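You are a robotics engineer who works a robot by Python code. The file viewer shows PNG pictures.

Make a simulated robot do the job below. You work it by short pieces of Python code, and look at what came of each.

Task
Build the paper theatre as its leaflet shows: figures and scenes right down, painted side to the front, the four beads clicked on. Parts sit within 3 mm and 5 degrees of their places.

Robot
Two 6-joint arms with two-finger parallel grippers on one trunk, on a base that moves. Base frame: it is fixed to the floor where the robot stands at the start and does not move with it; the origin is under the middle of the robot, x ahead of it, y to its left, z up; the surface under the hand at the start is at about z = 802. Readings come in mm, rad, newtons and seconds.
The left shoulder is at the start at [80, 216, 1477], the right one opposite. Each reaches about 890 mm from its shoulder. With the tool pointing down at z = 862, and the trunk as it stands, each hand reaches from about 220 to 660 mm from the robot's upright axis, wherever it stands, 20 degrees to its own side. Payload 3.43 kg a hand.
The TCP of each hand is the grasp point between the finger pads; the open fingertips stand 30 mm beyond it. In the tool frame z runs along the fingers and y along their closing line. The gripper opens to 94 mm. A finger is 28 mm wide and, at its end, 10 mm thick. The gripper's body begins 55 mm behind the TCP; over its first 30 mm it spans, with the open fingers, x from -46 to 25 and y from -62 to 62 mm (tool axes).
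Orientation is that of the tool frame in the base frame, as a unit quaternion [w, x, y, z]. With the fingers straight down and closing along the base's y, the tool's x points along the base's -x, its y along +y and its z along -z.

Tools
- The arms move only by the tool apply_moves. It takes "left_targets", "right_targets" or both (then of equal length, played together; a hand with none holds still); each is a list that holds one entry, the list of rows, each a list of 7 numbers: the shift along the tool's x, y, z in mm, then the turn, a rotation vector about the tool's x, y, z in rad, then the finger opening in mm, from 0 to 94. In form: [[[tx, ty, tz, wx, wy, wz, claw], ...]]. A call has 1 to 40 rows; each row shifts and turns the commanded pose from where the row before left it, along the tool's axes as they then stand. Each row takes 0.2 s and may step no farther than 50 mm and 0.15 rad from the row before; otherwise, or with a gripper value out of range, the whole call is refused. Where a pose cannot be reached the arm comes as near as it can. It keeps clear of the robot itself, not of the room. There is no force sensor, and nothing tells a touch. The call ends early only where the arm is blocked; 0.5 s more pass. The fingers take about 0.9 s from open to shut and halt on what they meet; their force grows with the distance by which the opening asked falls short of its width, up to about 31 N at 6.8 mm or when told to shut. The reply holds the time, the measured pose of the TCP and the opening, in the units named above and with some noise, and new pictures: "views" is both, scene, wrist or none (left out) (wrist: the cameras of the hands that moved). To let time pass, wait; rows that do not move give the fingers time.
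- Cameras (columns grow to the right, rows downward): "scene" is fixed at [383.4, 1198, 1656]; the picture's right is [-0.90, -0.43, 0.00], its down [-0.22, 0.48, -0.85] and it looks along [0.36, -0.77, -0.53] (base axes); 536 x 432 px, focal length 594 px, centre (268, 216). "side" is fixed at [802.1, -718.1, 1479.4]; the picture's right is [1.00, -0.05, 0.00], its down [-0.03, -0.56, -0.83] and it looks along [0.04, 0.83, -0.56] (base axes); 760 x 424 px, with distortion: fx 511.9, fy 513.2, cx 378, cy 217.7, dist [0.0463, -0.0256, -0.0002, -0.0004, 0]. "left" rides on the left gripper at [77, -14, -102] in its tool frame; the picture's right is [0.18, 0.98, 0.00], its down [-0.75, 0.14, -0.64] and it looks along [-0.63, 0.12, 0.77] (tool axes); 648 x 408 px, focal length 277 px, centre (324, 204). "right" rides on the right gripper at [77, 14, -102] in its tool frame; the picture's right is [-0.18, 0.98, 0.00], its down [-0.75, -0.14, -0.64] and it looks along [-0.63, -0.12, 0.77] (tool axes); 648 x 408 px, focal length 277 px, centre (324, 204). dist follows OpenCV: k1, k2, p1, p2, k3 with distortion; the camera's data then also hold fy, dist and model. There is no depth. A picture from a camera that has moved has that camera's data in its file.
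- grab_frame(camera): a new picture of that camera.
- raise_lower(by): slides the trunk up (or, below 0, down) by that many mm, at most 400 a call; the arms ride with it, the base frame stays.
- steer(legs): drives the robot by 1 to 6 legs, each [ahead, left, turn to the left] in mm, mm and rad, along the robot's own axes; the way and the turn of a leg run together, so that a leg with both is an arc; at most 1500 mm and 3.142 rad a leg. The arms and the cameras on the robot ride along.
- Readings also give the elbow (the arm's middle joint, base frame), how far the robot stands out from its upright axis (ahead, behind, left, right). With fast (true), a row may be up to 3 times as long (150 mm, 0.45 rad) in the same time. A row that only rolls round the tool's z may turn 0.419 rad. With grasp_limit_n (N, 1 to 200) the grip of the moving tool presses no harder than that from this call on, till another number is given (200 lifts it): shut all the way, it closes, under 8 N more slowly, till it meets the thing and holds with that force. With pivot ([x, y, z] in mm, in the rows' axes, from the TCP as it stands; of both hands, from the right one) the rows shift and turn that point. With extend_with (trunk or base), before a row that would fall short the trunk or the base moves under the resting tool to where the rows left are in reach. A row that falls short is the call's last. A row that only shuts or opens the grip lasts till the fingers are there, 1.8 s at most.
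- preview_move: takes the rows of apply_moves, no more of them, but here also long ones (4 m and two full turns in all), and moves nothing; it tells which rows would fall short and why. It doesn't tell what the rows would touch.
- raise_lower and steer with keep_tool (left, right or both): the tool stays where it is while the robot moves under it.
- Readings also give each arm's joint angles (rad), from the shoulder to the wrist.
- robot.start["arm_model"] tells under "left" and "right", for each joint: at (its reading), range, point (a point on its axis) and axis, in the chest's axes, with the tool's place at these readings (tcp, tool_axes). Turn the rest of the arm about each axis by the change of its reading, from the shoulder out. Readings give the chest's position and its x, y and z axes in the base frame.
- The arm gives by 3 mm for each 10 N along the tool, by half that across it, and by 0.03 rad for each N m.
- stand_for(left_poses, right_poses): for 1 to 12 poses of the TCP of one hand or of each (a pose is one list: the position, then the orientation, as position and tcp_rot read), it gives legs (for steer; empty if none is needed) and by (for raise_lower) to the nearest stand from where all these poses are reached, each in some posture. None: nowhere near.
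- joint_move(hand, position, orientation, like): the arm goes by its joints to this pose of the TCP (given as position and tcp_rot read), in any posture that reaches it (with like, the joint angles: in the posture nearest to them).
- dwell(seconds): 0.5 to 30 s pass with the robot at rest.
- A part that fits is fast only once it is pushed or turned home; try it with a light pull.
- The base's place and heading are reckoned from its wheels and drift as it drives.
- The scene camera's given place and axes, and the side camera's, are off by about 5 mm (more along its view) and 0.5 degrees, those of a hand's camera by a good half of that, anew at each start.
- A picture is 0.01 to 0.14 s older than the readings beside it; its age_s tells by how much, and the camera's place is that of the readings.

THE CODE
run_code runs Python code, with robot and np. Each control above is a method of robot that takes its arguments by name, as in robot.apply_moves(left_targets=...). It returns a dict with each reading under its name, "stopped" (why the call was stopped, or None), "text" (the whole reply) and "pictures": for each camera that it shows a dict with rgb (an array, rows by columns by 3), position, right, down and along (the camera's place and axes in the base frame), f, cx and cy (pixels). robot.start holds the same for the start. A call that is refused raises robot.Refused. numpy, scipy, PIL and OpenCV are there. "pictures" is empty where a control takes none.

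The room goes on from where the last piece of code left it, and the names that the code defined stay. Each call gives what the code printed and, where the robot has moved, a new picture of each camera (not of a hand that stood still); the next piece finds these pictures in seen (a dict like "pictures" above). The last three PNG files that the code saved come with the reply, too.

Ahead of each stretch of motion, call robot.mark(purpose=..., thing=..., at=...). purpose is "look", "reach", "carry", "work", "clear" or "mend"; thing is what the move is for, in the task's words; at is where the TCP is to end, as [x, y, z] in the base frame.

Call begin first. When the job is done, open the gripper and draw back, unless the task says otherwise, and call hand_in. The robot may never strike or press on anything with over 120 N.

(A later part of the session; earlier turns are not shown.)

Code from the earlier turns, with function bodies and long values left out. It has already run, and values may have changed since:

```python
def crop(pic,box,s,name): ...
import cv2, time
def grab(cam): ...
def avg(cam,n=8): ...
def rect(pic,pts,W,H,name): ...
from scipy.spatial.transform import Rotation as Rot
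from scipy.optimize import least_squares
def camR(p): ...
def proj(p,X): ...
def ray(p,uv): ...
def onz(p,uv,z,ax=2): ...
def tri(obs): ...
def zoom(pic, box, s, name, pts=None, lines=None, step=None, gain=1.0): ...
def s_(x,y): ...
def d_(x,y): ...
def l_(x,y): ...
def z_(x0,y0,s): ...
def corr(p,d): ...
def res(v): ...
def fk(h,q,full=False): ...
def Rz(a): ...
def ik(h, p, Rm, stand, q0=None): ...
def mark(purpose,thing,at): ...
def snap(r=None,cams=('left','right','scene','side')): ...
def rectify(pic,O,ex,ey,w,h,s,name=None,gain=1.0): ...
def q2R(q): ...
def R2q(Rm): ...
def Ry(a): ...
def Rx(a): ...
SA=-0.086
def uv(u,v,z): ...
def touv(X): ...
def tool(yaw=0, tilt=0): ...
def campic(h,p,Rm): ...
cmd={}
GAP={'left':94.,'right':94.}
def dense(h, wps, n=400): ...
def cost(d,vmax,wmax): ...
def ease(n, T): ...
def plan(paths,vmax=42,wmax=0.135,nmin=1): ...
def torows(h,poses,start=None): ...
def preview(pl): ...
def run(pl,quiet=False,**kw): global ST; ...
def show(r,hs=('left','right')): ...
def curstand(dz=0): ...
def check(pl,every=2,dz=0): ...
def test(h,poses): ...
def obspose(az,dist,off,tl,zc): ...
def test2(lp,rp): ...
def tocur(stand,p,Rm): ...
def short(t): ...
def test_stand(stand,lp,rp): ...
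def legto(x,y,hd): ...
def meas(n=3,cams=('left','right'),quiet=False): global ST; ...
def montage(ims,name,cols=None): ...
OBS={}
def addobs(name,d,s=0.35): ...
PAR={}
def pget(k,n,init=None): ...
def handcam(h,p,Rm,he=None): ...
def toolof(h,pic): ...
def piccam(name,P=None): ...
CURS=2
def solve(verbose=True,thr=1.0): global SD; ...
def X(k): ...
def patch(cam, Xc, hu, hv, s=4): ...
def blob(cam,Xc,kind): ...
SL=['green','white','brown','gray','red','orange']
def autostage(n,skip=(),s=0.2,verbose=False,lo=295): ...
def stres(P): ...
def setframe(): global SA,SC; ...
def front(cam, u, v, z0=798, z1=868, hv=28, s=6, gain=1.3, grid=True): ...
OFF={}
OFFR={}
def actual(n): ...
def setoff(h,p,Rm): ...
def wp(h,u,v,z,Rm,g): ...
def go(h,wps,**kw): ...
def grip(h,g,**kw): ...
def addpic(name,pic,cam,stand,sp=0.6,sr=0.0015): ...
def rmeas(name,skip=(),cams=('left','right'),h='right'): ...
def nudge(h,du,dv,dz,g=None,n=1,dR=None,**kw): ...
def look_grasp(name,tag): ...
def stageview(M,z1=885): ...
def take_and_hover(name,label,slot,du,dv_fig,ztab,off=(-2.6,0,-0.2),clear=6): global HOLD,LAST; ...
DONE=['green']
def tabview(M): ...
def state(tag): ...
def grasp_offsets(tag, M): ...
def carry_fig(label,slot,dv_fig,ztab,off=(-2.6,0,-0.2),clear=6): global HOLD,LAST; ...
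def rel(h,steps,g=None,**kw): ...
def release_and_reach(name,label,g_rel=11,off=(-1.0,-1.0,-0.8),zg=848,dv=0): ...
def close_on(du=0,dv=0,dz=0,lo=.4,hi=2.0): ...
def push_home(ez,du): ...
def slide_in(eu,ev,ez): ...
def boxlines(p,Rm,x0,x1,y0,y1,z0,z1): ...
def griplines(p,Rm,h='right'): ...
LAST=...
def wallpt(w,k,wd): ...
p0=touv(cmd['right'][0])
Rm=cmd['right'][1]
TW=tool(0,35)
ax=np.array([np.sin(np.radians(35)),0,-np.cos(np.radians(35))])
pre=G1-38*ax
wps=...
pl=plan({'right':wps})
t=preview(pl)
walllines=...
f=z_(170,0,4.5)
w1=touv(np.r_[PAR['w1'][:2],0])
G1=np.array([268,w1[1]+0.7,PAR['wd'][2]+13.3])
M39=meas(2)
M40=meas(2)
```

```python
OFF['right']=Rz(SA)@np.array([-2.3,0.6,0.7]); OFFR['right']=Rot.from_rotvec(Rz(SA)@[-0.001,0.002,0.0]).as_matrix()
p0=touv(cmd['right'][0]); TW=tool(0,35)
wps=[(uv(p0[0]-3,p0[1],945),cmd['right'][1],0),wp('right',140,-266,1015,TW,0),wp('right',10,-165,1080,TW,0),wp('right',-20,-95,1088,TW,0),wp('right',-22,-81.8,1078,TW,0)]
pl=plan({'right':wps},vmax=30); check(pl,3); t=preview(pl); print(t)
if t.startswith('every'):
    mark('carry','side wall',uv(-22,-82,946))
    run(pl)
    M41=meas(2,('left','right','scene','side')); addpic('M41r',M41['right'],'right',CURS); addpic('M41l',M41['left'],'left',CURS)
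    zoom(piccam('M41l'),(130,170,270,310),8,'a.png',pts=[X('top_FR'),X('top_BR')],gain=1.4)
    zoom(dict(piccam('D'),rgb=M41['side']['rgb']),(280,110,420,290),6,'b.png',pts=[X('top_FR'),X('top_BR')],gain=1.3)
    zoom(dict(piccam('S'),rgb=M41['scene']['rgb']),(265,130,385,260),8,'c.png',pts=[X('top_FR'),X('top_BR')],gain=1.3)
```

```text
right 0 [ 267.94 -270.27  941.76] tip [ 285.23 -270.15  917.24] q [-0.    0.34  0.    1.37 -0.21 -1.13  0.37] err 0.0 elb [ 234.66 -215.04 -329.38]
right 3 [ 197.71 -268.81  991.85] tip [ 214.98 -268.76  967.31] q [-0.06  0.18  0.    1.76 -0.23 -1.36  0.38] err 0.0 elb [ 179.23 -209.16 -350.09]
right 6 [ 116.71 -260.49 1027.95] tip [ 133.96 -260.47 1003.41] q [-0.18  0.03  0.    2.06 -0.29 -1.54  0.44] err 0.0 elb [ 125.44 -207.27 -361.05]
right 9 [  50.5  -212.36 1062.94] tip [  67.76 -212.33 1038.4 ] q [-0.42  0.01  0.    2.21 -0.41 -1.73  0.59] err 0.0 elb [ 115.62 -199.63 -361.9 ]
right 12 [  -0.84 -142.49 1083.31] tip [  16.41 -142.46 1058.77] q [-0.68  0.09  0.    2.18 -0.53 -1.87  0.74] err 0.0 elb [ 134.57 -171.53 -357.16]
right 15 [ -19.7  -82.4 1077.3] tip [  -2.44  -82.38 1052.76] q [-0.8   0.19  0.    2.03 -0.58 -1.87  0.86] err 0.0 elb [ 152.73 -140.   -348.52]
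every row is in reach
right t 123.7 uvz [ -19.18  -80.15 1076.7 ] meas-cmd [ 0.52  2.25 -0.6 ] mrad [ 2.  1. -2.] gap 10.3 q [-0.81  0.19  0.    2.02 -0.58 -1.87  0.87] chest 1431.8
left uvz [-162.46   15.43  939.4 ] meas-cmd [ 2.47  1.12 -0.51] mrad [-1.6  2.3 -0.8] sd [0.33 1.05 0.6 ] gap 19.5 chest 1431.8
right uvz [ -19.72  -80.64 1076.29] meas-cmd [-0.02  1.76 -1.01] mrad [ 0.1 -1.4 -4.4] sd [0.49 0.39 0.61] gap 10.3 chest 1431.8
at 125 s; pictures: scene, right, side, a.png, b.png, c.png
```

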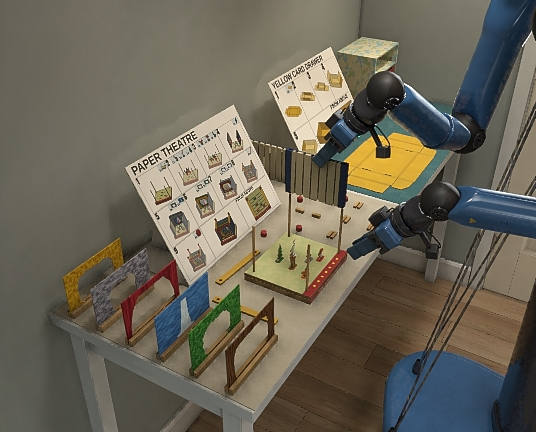

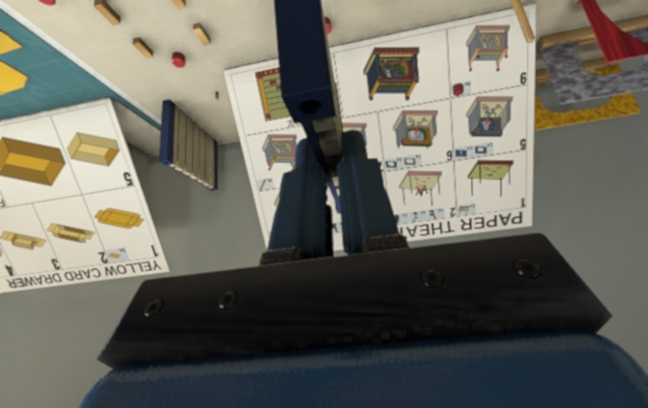

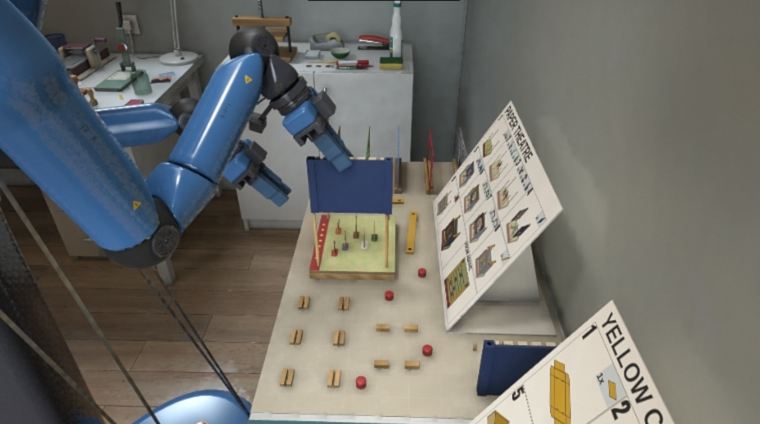

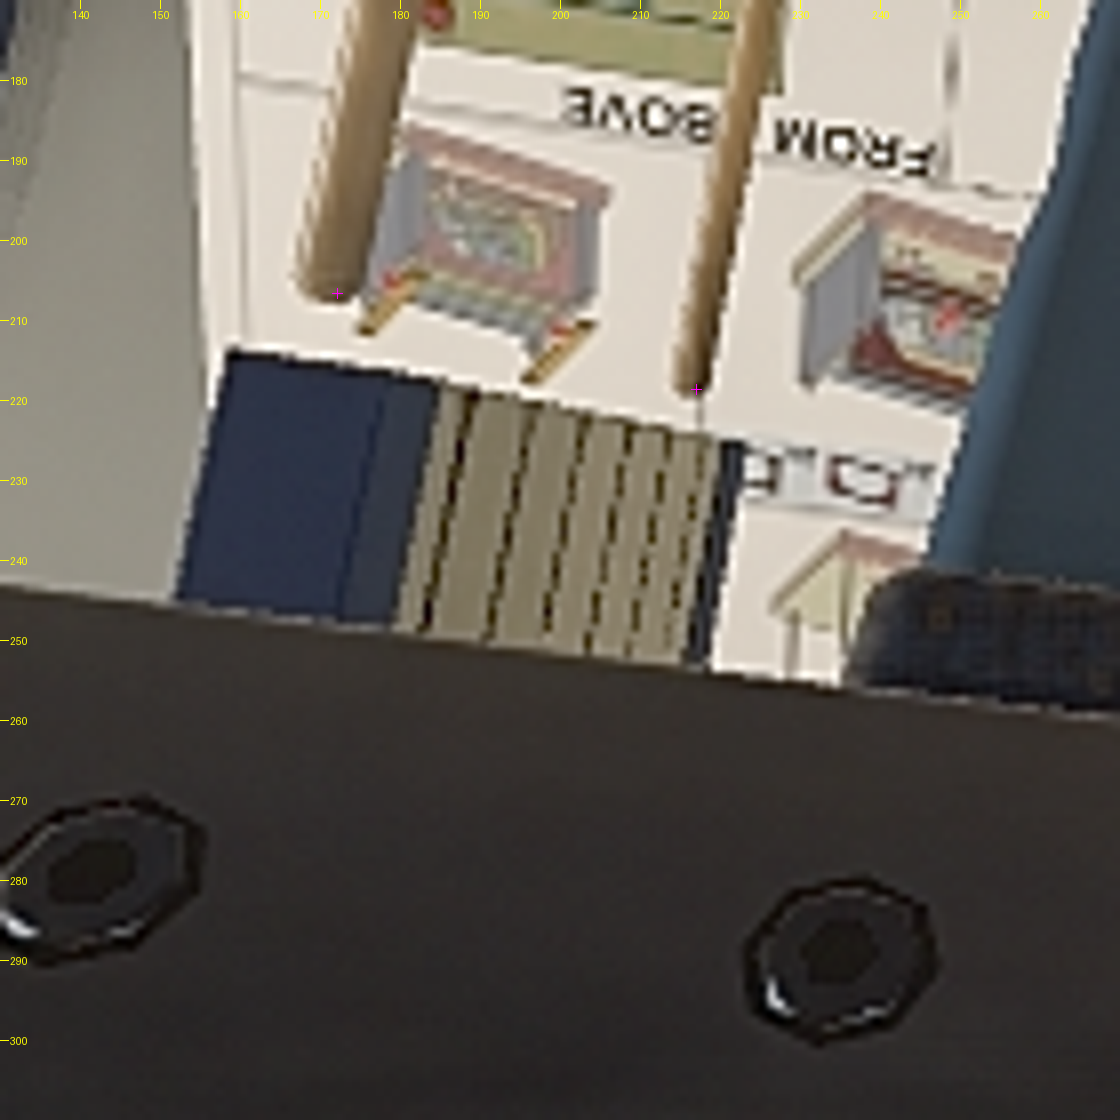

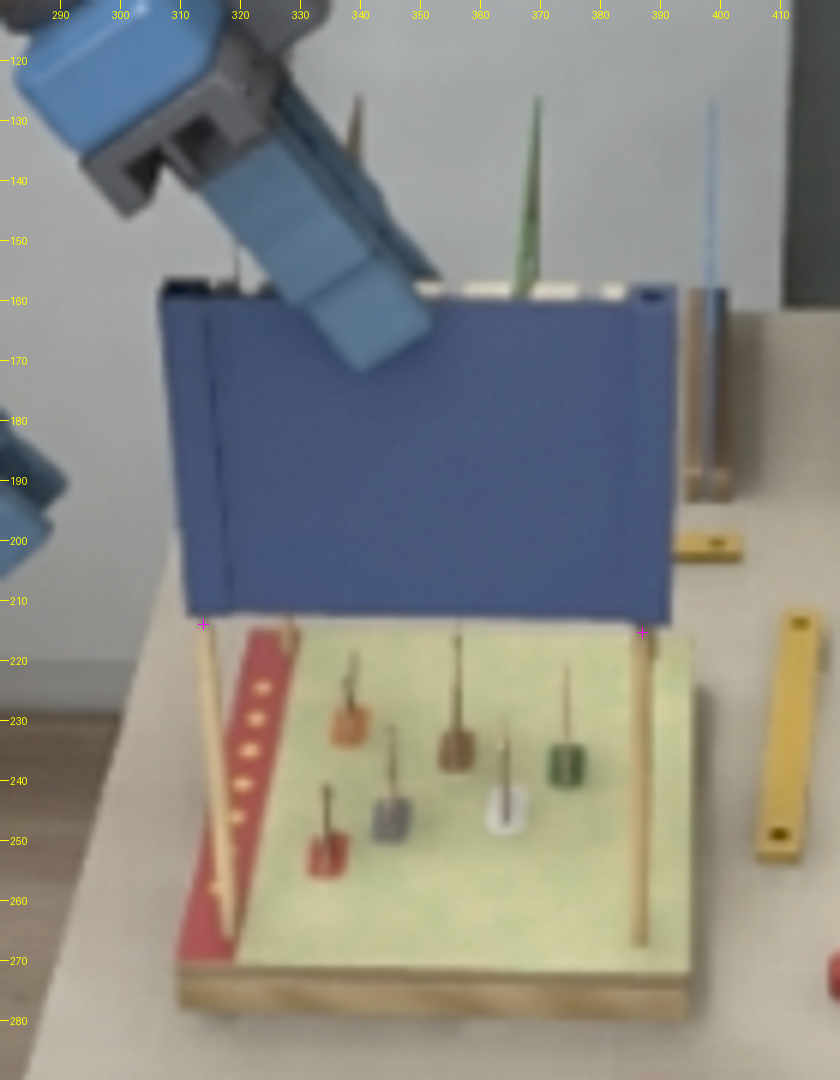

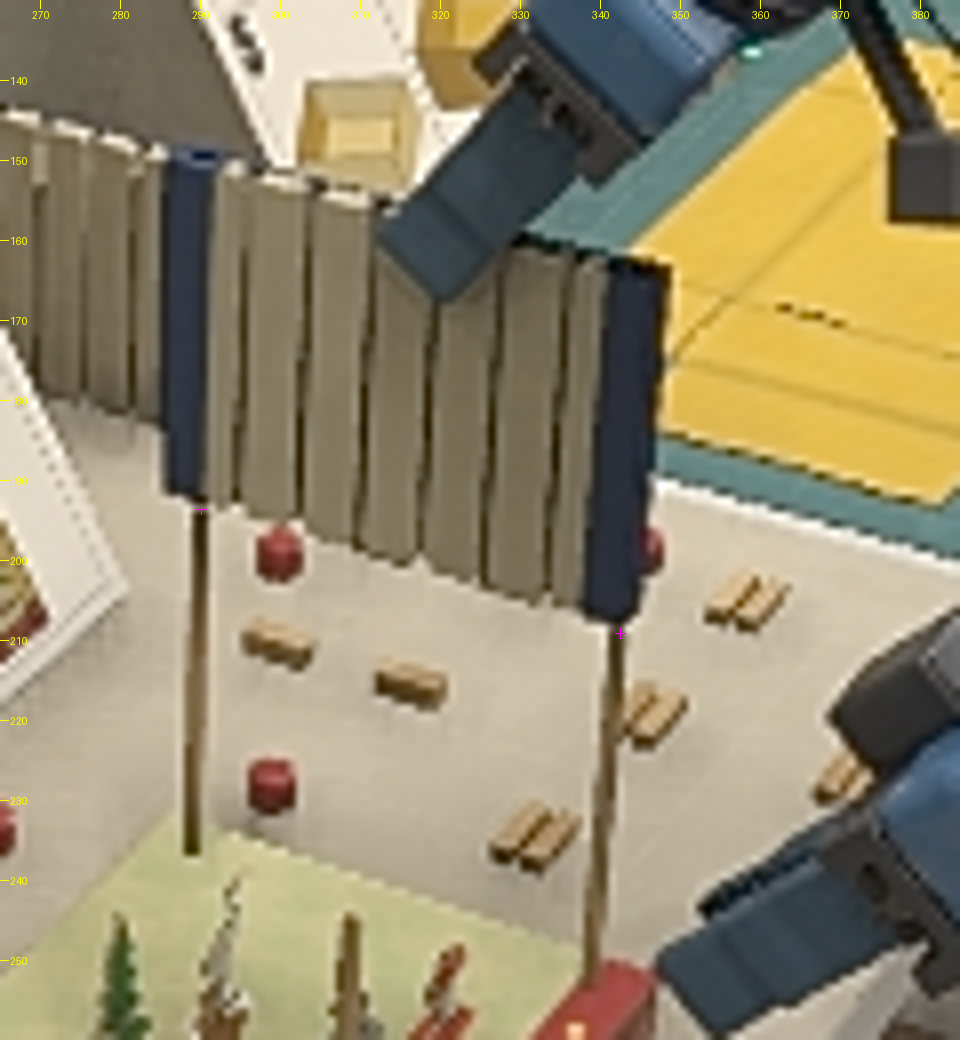

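```python
print('in-hand change px',cv2.phaseCorrelate(*[np.float32(cv2.cvtColor(M['right']['rgb'][92:124,288:332],cv2.COLOR_RGB2GRAY)) for M in (M40,M41)]))
def refit_obs(name,extra={}):
    o=autostage(name,skip=SL); o.update({k:np.array(u,float) for k,u in extra.items()}); ks=list(o)
    def f(d):
        P=dict(PAR); P['pic_'+name]=d
        return np.r_[d/np.array([.7]*3+[.0015]*3),((proj(piccam(name,P),[X(k) for k in ks])-np.array([o[k] for k in ks]))/.2).ravel()]
    s=least_squares(f,np.zeros(6),x_scale=[1]*3+[.002]*3); PAR['pic_'+name]=s.x
    print(name,len(ks),'res',np.abs(s.fun[6:]).max()*.2)
refit_obs('M41l',{'top_FR':(170.9,207.5),'top_BR':(216.5,219.4)})
SLV=6.75
def wall_fit(obsl,prior_p,prior_R,sp=1.0,sr=0.006):
    # wall frame: origin mid-way between the holes at the bottom; x along u, y along v, z up
    def f(d):
        Rw=Rot.from_rotvec(d[3:]).as_matrix()@prior_R; o=prior_p+d[:3]; r=[d[:3]/sp,d[3:]/sr]
        for cam,pt,u,s in obsl: r.append((proj(cam,o+Rw@np.array(pt,float))[0]-u)/s)
        return np.concatenate(r)
    s=least_squares(f,np.zeros(6),x_scale=[1]*3+[.005]*3); d=s.x
    Rw=Rot.from_rotvec(d[3:]).as_matrix()@prior_R; o=prior_p+d[:3]
    print(' corr',d[:3]@Rz(SA),'mrad',d[3:]@Rz(SA)*1000,'res',np.round(s.fun[6:],1))
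    return o,Rw
def report(o,Rw,side):
    a=touv(o+Rw@[-68.1,0,0])-touv(X('top_F'+side)); b=touv(o+Rw@[68.1,0,0])-touv(X('top_B'+side))
    print(' front hole - tip',a,' rear hole - tip',b,' rot mrad',Rot.from_matrix(Rz(SA).T@Rw).as_rotvec()*1000); return a,b
p40,R40=actual('M40r')
WIN=(R40.T@(np.r_[PAR['w1'][:2],PAR['wd'][1]]+Rz(SA)@[0,0.3,0]-p40),R40.T@Rz(PAR['w1'][2]))
p,Rm=actual('M41r'); pp,pR=p+Rm@WIN[0],Rm@WIN[1]; report(pp,pR,'R')
cl=piccam('M41l'); cd=piccam('D'); s=SLV
o,Rw=wall_fit([(cl,(-68-s,-s,0),(158.25,213.5),.3),(cl,(-68-s,s,0),(178.1,216.4),.4),(cl,(-68+s,s,0),(185.75,217.5),.3),(cl,(68-s,s,0),(220.25,224.6),.4),(cl,(68+s,s,0),(223.1,225),.3),
  (cd,(-68-s,-s,0),(311.2,212.3),.3),(cd,(68+s,-s,0),(391.8,214.2),.3),(cd,(-68-s,-s,109.5),(306.3,159.6),.4),(cd,(68,0,109.5),(388.5,159.3),.3)],pp,pR)
report(o,Rw,'R')
print(proj(cd,[X('top_FR'),X('top_BR')]),OBS[('D','top_FR')],OBS[('D','top_BR')])
```

```text
in-hand change px ((0.003570192219743973, -0.34226525167795074), 0.5768119073576398)
M41l 9 res 0.19110920810243215
 front hole - tip [2.76 1.22 6.09]  rear hole - tip [2.42 0.07 6.55]  rot mrad [-1.62 -2.15 -8.78]
 corr [-0.45  0.2  -0.32] mrad [-6.3   1.35  2.57] res [ 1.3  0.8  1.2 -0.3 -2.   0.4  1.   0.5 -0.2  1.  -1.   2.2 -0.2  1.3 -0.6  0.7  0.6  0.6]
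 front hole - tip [2.3  1.24 5.85]  rear hole - tip [1.97 0.44 6.14]  rot mrad [-7.92 -0.83 -6.2 ]
[[313.91 214.01]
 [387.12 215.38]] (array([314. , 214.2]), 0.45) (array([387. , 215.4]), 0.45)
at 125 s; pictures: none, as the robot has not moved
```

```python
def move_about(h,pivot,d,w,n=2,g=None,**kw):
    # shift by d (stage axes) and turn by w (stage axes) about a world point
    p0,R0_=cmd[h]; d=Rz(SA)@np.array(d,float); w=Rz(SA)@np.array(w,float); out=[]
    for k in range(1,n+1):
        Q=Rot.from_rotvec(w*k/n).as_matrix(); out.append((pivot+Q@(p0-pivot)+d*k/n,Q@R0_,GAP[h] if g is None else g))
    return run({h:out},**kw)
move_about('right',o,(-2.15,-0.85,-3.8),(0.004,0.0005,0.006))
M42=meas(2,('left','right','scene','side')); addpic('M42r',M42['right'],'right',CURS); addpic('M42l',M42['left'],'left',CURS)
refit_obs('M42l')
WIN=(Rm.T@(o-p),Rm.T@Rw)
p,Rm=actual('M42r'); pp,pR=p+Rm@WIN[0],Rm@WIN[1]; report(pp,pR,'R')
def wl(o,Rw): 
    return boxlines(o,Rw,-68-SLV,-68+SLV,-SLV,SLV,0,109.5)+boxlines(o,Rw,68-SLV,68+SLV,-SLV,SLV,0,109.5)
montage([zoom(piccam('M42l'),(145,190,235,240),12,None,gain=1.4),zoom(dict(cd,rgb=M42['side']['rgb']),(305,200,395,235),12,None,gain=1.3)],'a.png',1)
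```

```text
right t 125.4 uvz [ -23.66  -81.57 1072.9 ] meas-cmd [-1.88  2.31 -0.61] mrad [-3.  1.  2.] gap 10.3 q [-0.81  0.18  0.    2.03 -0.58 -1.87  0.87] chest 1431.8
left uvz [-162.46   15.46  939.4 ] meas-cmd [ 2.47  1.14 -0.51] mrad [-1.6  2.3 -0.8] sd [0.33 1.03 0.6 ] gap 19.5 chest 1431.8
right uvz [ -23.42  -81.97 1073.19] meas-cmd [-1.64  1.9  -0.32] mrad [-2.7 -0.2  0. ] sd [0.1  0.67 0.19] gap 10.3 chest 1431.8
M42l 7 res 0.06921452363856417
 front hole - tip [-1.59 -0.43  2.83]  rear hole - tip [-1.92  0.19  2.89]  rot mrad [-6.75  0.81  4.23]
at 126 s; pictures: scene, right, side, a.png
```

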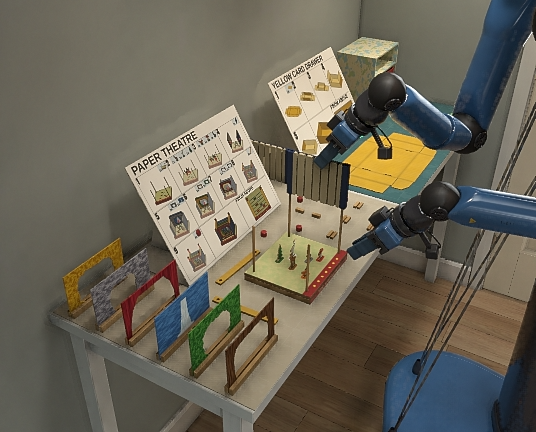

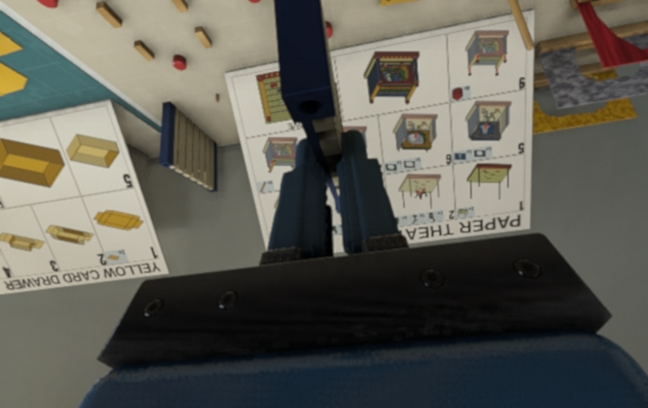

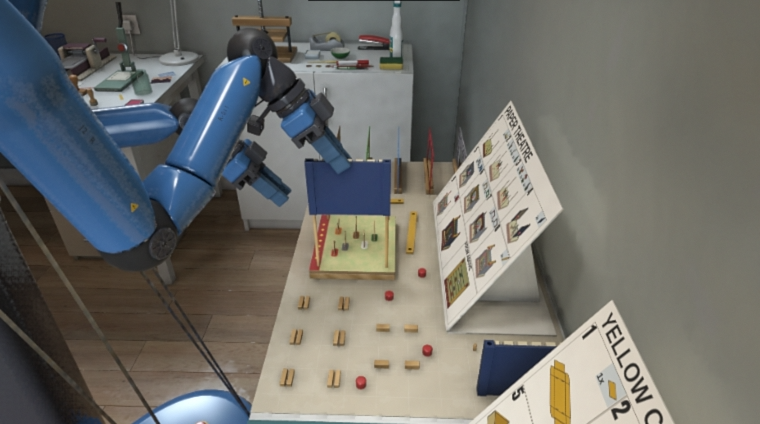

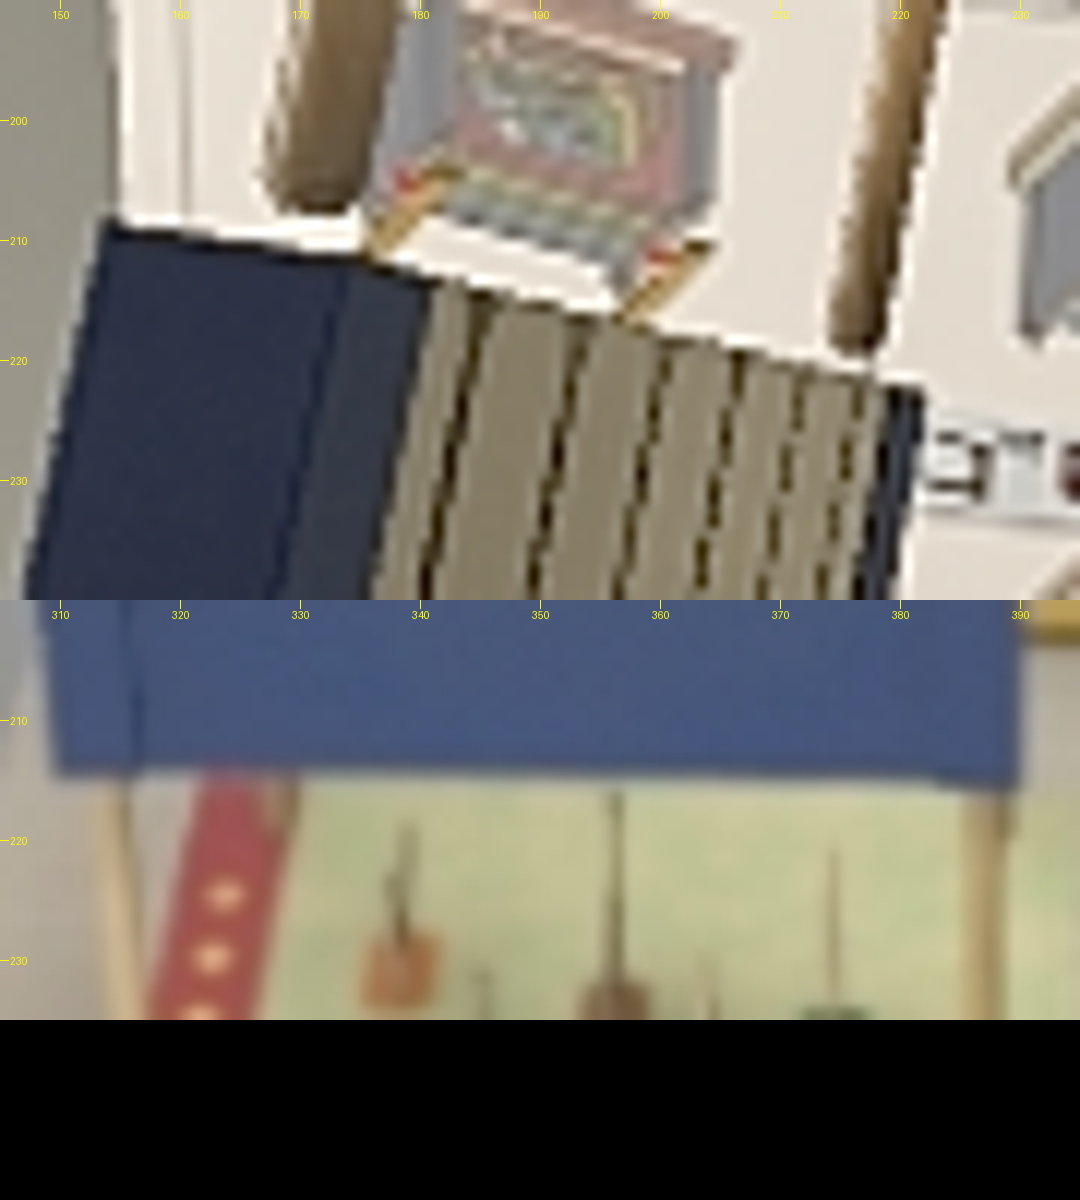

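```python
cl=piccam('M42l'); s=SLV
o,Rw=wall_fit([(cl,(-68-s,-s,0),(153.4,208.0),.3),(cl,(-68-s,s,0),(174,211.6),.4),(cl,(-68+s,s,0),(181.4,213.1),.3),(cl,(68-s,s,0),(218.9,222),.4),(cl,(68+s,s,0),(222.2,222.3),.3),
  (cd,(-68-s,-s,0),(309.4,214.7),.25),(cd,(68+s,-s,0),(389.8,215.9),.25)],pp,pR,sp=.7,sr=.004)
report(o,Rw,'R')
print(proj(cl,[X('top_FR'),X('top_BR')]))
```

```text
corr [ 0.45 -0.63  0.39] mrad [ 1.13 -1.02  0.13] res [ 1.2  1.8 -0.1 -1.  -1.  -0.8  1.5 -0.3 -0.4  0.6 -1.6  0.7  0.3  0.7]
 front hole - tip [-1.14 -1.07  3.16]  rear hole - tip [-1.47 -0.44  3.35]  rot mrad [-5.62 -0.21  4.36]
[[170.96 206.87]
 [216.26 218.83]]
at 126 s; pictures: none, as the robot has not moved
```

```python
WIN=(Rm.T@(o-p),Rm.T@Rw)
rel('right',[(0.9,0.55,-2.0),(0,0,-2.4),(0,0,-2.4)])
M43=meas(2,('left','right','scene','side')); addpic('M43r',M43['right'],'right',CURS); addpic('M43l',M43['left'],'left',CURS)
refit_obs('M43l')
p,Rm=actual('M43r'); pp,pR=p+Rm@WIN[0],Rm@WIN[1]; report(pp,pR,'R')
montage([zoom(piccam('M43l'),(145,190,235,240),12,None,gain=1.4),zoom(dict(cd,rgb=M43['side']['rgb']),(305,200,395,235),12,None,gain=1.3)],'a.png',1)
```

```text
right t 127.6 uvz [ -23.48  -81.35 1065.5 ] meas-cmd [-2.6   1.97 -1.21] mrad [-3.  1. -0.] gap 10.3 q [-0.81  0.17  0.    2.02 -0.57 -1.85  0.88] chest 1431.8
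left uvz [-162.46   15.38  939.4 ] meas-cmd [ 2.48  1.07 -0.51] mrad [-1.5  2.3 -0.8] sd [0.33 1.05 0.6 ] gap 19.5 chest 1431.8
right uvz [ -22.66  -81.59 1065.15] meas-cmd [-1.77  1.74 -1.56] mrad [-3.2  1.1  0. ] sd [0.7  0.26 0.45] gap 10.3 chest 1431.8
M43l 7 res 0.07325439813500623
 front hole - tip [-0.53 -0.75 -4.83]  rear hole - tip [-0.86 -0.11 -4.81]  rot mrad [-6.1   1.05  4.36]
at 129 s; pictures: scene, right, side, a.png
```

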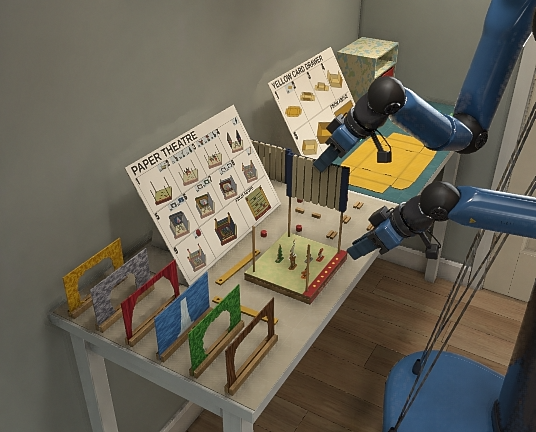

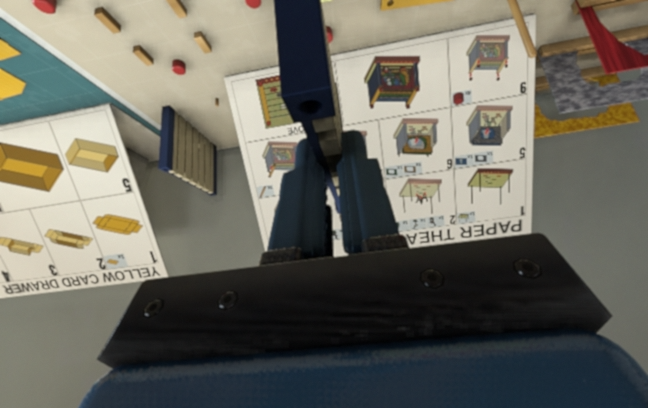

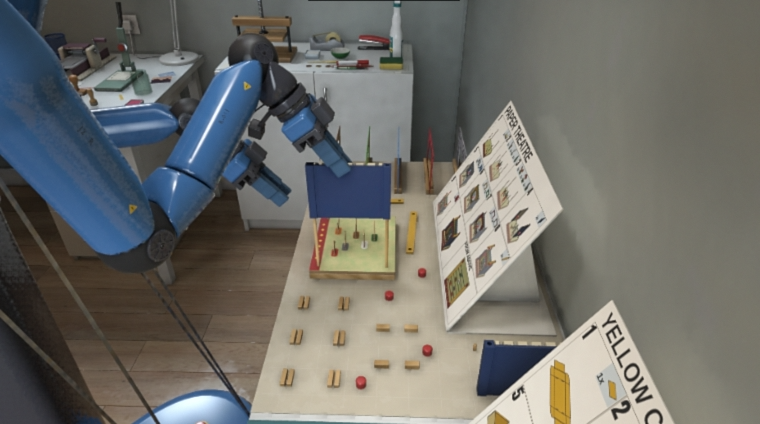

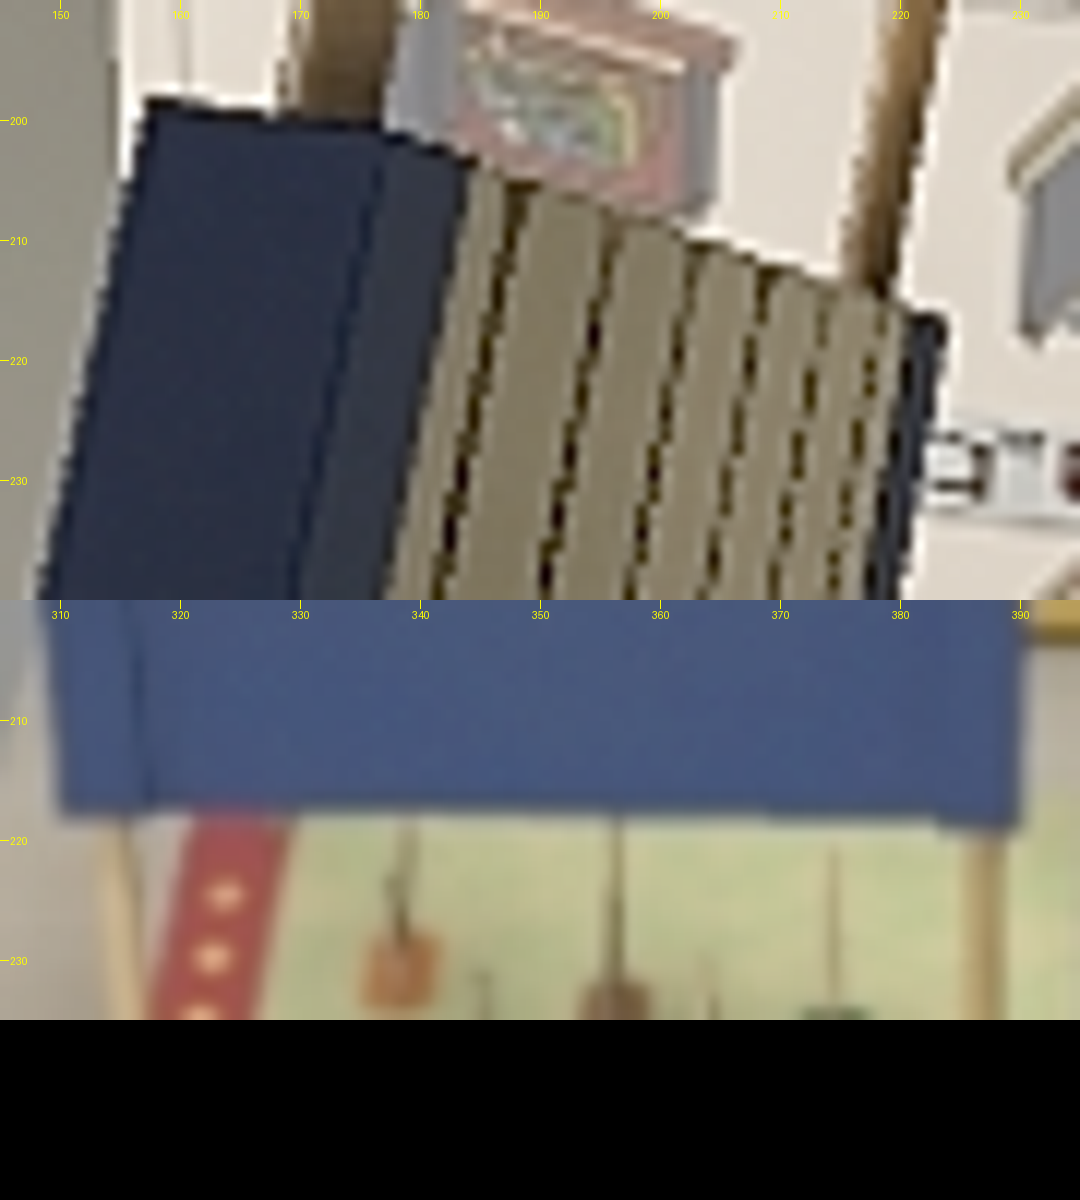

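```python
move_about('right',pp,(0.6,0.3,-55),(0.005,-0.0005,-0.003),n=6)
def wstate(tag,side,cams=('left','right','scene','side')):
    M=meas(2,cams,quiet=True); addpic(tag,M['right'],'right',CURS); p,Rm=actual(tag)
    print(' meas-cmd',(p-cmd['right'][0])@Rz(SA)); o,Rw=p+Rm@WIN[0],Rm@WIN[1]; report(o,Rw,side); return M,o,Rw
M44,o,Rw=wstate('M44r','R')
lag=(actual('M44r')[0]-cmd['right'][0])[2]; zb=o[2]; print(lag,zb)
if lag<2:
    rem=zb-PAR['zt'][0]
    rel('right',[(0,0,-(rem-5)/6)]*6+[(0,0,-4),(0,0,-3.5)])
    M45,o,Rw=wstate('M45r','R'); print('bottom',o[2])
    zoom(dict(cl,rgb=M45['left']['rgb']),(140,20,280,250),5,'a.png',gain=1.4)
```

```text
right t 130.1 uvz [ -21.56  -83.68 1010.8 ] meas-cmd [-1.21 -0.1  -0.9 ] mrad [4. 4. 0.] gap 10.3 q [-0.8   0.1   0.    1.91 -0.54 -1.7   0.98] chest 1431.8
 meas-cmd [-1.29 -0.02 -1.06]
 front hole - tip [ -0.03  -1.32 -59.15]  rear hole - tip [ -0.37  -1.23 -59.7 ]  rot mrad [4.17 5.23 0.33]
-1.0568696780717346 887.6687121546955
right t 132.9 uvz [-22.14 -82.84 946.9 ] meas-cmd [-1.79  0.75  1.9 ] mrad [-1.  1.  1.] gap 10.3 q [-0.81  0.07  0.    1.75 -0.55 -1.53  1.08] chest 1431.9
 meas-cmd [-1.28  1.28  1.71]
 front hole - tip [   0.75   -0.42 -123.37]  rear hole - tip [   0.42   -0.19 -123.06]  rot mrad [ 1.36 -1.03  1.34]
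bottom 823.8818002121544
at 134 s; pictures: scene, right, side, a.png
```

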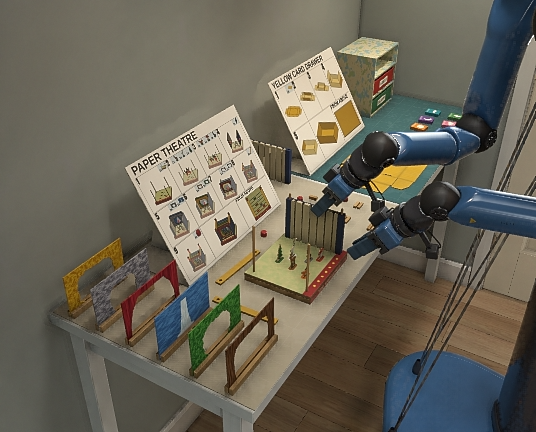

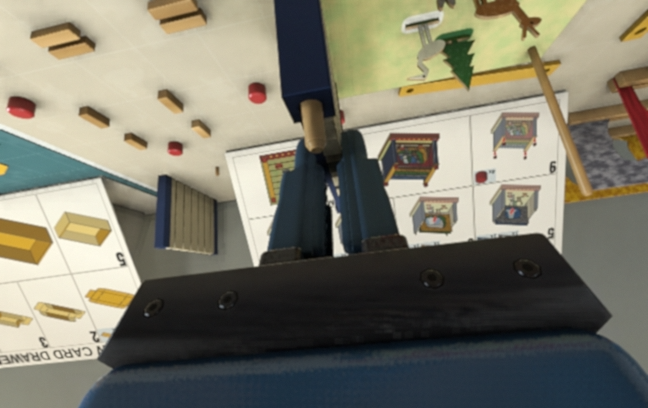

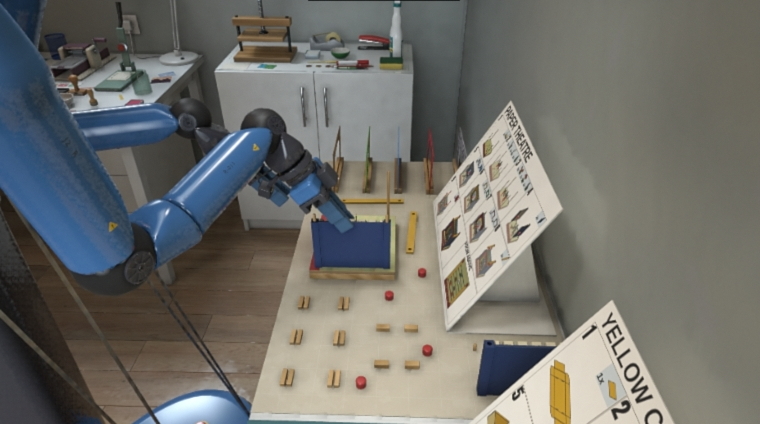

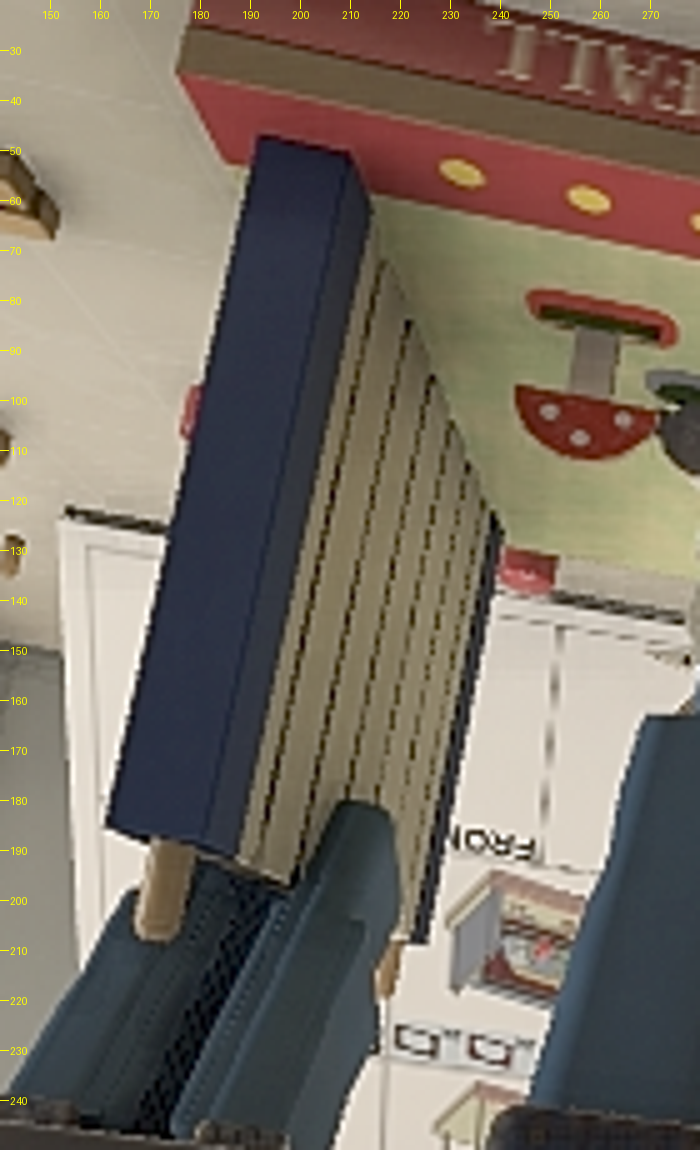

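```python
def leaf_d(P):
    # distance of points (stage frame) from the two leaflets (solid wedges behind their faces)
    P=np.atleast_2d(P); d=-(P[:,0]-176)*0.864+(P[:,2]-807.5)*0.503; top=P[:,2]-1068
    a=np.maximum.reduce([d,top,-235-P[:,1],P[:,1]-185]); b=np.maximum.reduce([d+3,top,P[:,1]+423])
    return np.minimum(a,b)
def boxpts(x0,x1,y0,y1,z0,z1,st=8):
    g=[np.linspace(a,b,max(2,int(abs(b-a)/st)+1)) for a,b in[(x0,x1),(y0,y1),(z0,z1)]]
    return np.stack(np.meshgrid(*g),-1).reshape(-1,3)
def grip_pts(g,h='right'):
    s=1 if h=='right' else -1
    L=[boxpts(-14,14,k*g/2,k*(g/2+10),0,30) for k in(-1,1)]+[boxpts(-14,14,k*g/2,k*(g/2+16),-55,0) for k in(-1,1)]
    return np.vstack(L+[boxpts(-25,25,-50,50,-100,-55),boxpts(-46,-25,-15,15,-105,-60),boxpts(-38,38,-38,38,-250,-100,12),boxpts(62,100,14*s-18,14*s+18,-128,-88)])
def boxd(P,b):
    P=np.atleast_2d(P); lo=np.array(b[0::2]); hi=np.array(b[1::2]); q=np.maximum(lo-P,P-hi)
    return np.linalg.norm(np.maximum(q,0),axis=1)+np.minimum(q.max(1),0)
def clearance(poses,h,held=None,boxes={},start=None,sub=3):
    out={}; prev=start or (cmd[h][0],cmd[h][1],GAP[h])
    for k,(p,Rm,g) in enumerate(poses):
        for a in np.arange(1,sub+1)/sub:
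            pi=prev[0]*(1-a)+p*a+OFF[h]; Ri=prev[1]@Rot.from_rotvec(a*Rot.from_matrix(prev[1].T@Rm).as_rotvec()).as_matrix()
            sets={'hand':grip_pts(g,h)}
            if held is not None: sets['held']=held
            for sn,Pt in sets.items():
                Q=touv(pi+Pt@Ri.T)
                for bn,d in [('leaflet',leaf_d(Q).min())]+[(bn,boxd(Q,b).min()) for bn,b in boxes.items()]:
                    if d<out.get((sn,bn),(1e9,))[0]: out[(sn,bn)]=(round(float(d),1),k)
        prev=(p,Rm,g)
    print({'%s/%s'%k:v for k,v in out.items() if v[0]<60})
BOX={'wallR':(-75,75,-90,-76,820,948),'FL':(-71,-65,80,86,820,947),'BL':(65,71,80,86,820,947),'figs':(-42,42,-55,58,820,872),'lefthand':(-330,-135,-45,75,890,1150)}
def lean(Rm,deg,az=35):  # lean the fingers outward along the arm's plane
    ax=Rz(SA+np.radians(az))@np.array([0,-1.,0]); return Rot.from_rotvec(ax*np.radians(deg)).as_matrix()@Rm
G2=np.array([275,-354.2,918.2]); OFF['right']=Rz(SA)@np.array([-2.0,0.6,0]); OFFR['right']=np.eye(3)
save=cmd['right'],GAP['right']; cmd['right']=wp('right',*G2,tool(0),0)[:2]; GAP['right']=10
W2=[wp('right',275,-354.2,942,tool(0),10),wp('right',170,-335,985,lean(tool(4),4,10),10),wp('right',105,-215,1035,lean(tool(55),9,28),10),wp('right',85,-60,1085,lean(tool(110),12,42),10),wp('right',40,55,1090,lean(tool(163),6,55),10),wp('right',14.7,82.1,1071,tool(180),10)]
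pl2=plan({'right':W2},vmax=30,wmax=0.13); print(len(pl2['right'])); check(pl2,3)
WP=boxpts(-60,90,-7,7,7,116.5)*[-1,1,1]
clearance(pl2['right'],'right',WP,BOX)
cmd['right'],GAP['right']=save
W1=[(cmd['right'][0]+[0,0,36],cmd['right'][1],24),wp('right',70,-230,992,tool(0,18),24),wp('right',190,-348,975,tool(0,4),24),wp('right',275,-354.2,955,tool(0),24)]
pl1=plan({'right':W1},vmax=36); clearance(pl1['right'][1:],'right',None,{'w2':(215,365,-362,-348,802,911)})
full=pl1['right']+[wp('right',*G2,tool(0),24)]+pl2['right']
print(robot.preview_move(right_targets=[torows('right',[pl1['right'][-1],wp('right',*G2,tool(0),24)]+pl2['right'])])['text']); print(preview(pl1))
```

```text
30
right 0 [ 277.   -354.8   936.16] tip [ 277.   -354.8   906.16] q [ 0.21  0.7   0.    0.86 -0.   -1.57  0.13] err 0.0 elb [ 336.8  -269.41 -252.04]
right 3 [ 204.16 -344.07  975.18] tip [ 205.51 -343.84  945.21] q [ 0.17  0.44  0.    1.44  0.   -1.83  0.13] err 0.0 elb [ 263.4  -246.64 -312.73]
right 6 [ 140.44 -304.65 1005.04] tip [ 143.56 -303.92  975.21] q [ 0.06  0.28  0.    1.77 -0.01 -1.95 -0.  ] err 0.0 elb [ 215.13 -223.24 -337.8 ]
right 9 [ 118.09 -256.51 1021.7 ] tip [ 121.96 -254.98  991.99] q [-0.06  0.27  0.    1.85 -0.   -1.98 -0.27] err 0.0 elb [ 210.58 -207.87 -339.58]
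right 12 [ 103.99 -200.11 1040.89] tip [ 108.23 -197.69 1011.29] q [-0.18  0.31  0.    1.85  0.   -2.   -0.54] err 0.0 elb [ 221.84 -189.35 -334.09]
right 15 [  96.49 -136.25 1065.7 ] tip [ 101.2  -133.11 1036.24] q [-0.31  0.39  0.    1.8  -0.01 -2.01 -0.81] err 0.0 elb [ 244.7  -163.13 -320.2 ]
right 18 [  89.42  -73.78 1083.44] tip [  94.19  -69.81 1054.09] q [-0.41  0.49  0.    1.7  -0.01 -1.98 -1.1 ] err 0.0 elb [ 265.83 -134.39 -302.12]
right 21 [  75.51  -17.86 1087.66] tip [  79.26  -13.46 1058.22] q [-0.5   0.58  0.    1.56  0.01 -1.95 -1.39] err 0.0 elb [ 280.62 -106.82 -283.4 ]
right 24 [  56.38   28.87 1089.62] tip [  58.81   32.42 1059.93] q [-0.57  0.67  0.    1.41  0.01 -1.93 -1.7 ] err 0.0 elb [ 292.68  -77.73 -261.07]
right 27 [  30.45   68.71 1083.62] tip [  31.49   70.25 1053.67] q [-0.65  0.76  0.    1.22 -0.   -1.92 -2.01] err 0.0 elb [ 299.83  -47.1  -235.99]
right 29 [  16.7   81.5 1071. ] tip [  16.7   81.5 1041. ] q [-0.68  0.81  0.    1.1   0.   -1.9  -2.12] err 0.0 elb [ 302.1   -34.27 -224.05]
{'hand/leaflet': (18.8, 0), 'held/leaflet': (10.1, 7), 'held/wallR': (30.7, 17), 'held/FL': (8.1, 29), 'held/BL': (8.1, 29), 'held/lefthand': (59.7, 29)}
{'hand/leaflet': (18.8, 13), 'hand/w2': (14.6, 13)}
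every row is in reach
every row is in reach
at 134 s; pictures: scene, side
```

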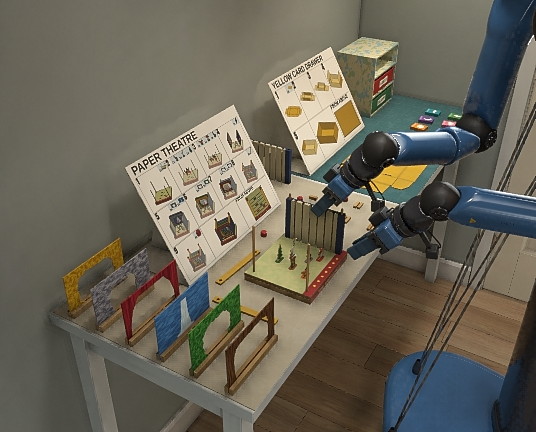

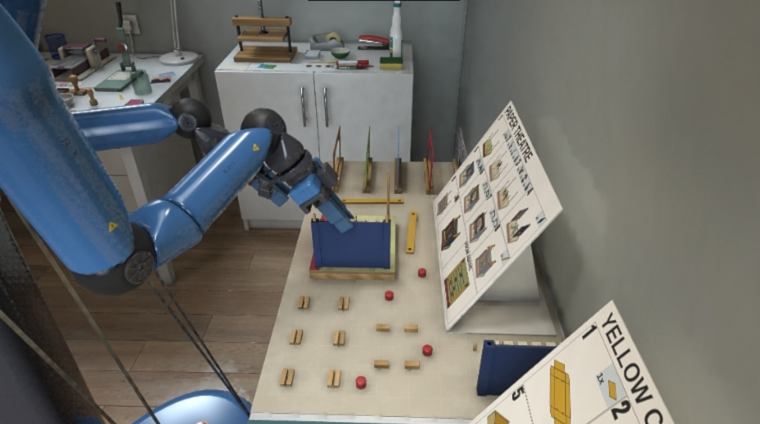

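```python
mark('clear','side wall',uv(-22,-82,982))
run({'right':[(cmd['right'][0]+[0,0,1.5],cmd['right'][1],0),(cmd['right'][0]+[0,0,1.5],cmd['right'][1],22)]},quiet=True)
mark('reach','side wall',uv(*G2))
W1=[(cmd['right'][0]+[0,0,36],cmd['right'][1],24),wp('right',70,-230,992,tool(0,18),24),wp('right',190,-348,975,tool(0,4),24),wp('right',268,-354.2,958,tool(0),24),wp('right',275,-354.2,945,tool(0),24)]
go('right',W1,vmax=36)
M46=meas(2); addpic('M46r',M46['right'],'right',CURS)
zoom(piccam('M46r'),(230,0,430,260),5,'a.png',lines=walllines(PAR['w2']),gain=1.5)
```

```text
right t 138.6 uvz [ 275.07 -353.75  944.9 ] meas-cmd [-1.93  1.05 -0.1 ] mrad [-2. -0. -1.] gap 24.2 q [ 0.2   0.69  0.    0.92 -0.   -1.61  0.13] chest 1431.8
left uvz [-162.36   15.39  939.4 ] meas-cmd [ 2.57  1.08 -0.52] mrad [-1.5  2.4 -0.8] sd [0.33 1.05 0.6 ] gap 19.5 chest 1431.8
right uvz [ 275.68 -353.09  944.31] meas-cmd [-1.32  1.71 -0.69] mrad [-2.1 -1.6  0.5] sd [0.42 0.35 0.45] gap 24.2 chest 1431.8
at 140 s; pictures: scene, right, side, a.png
```

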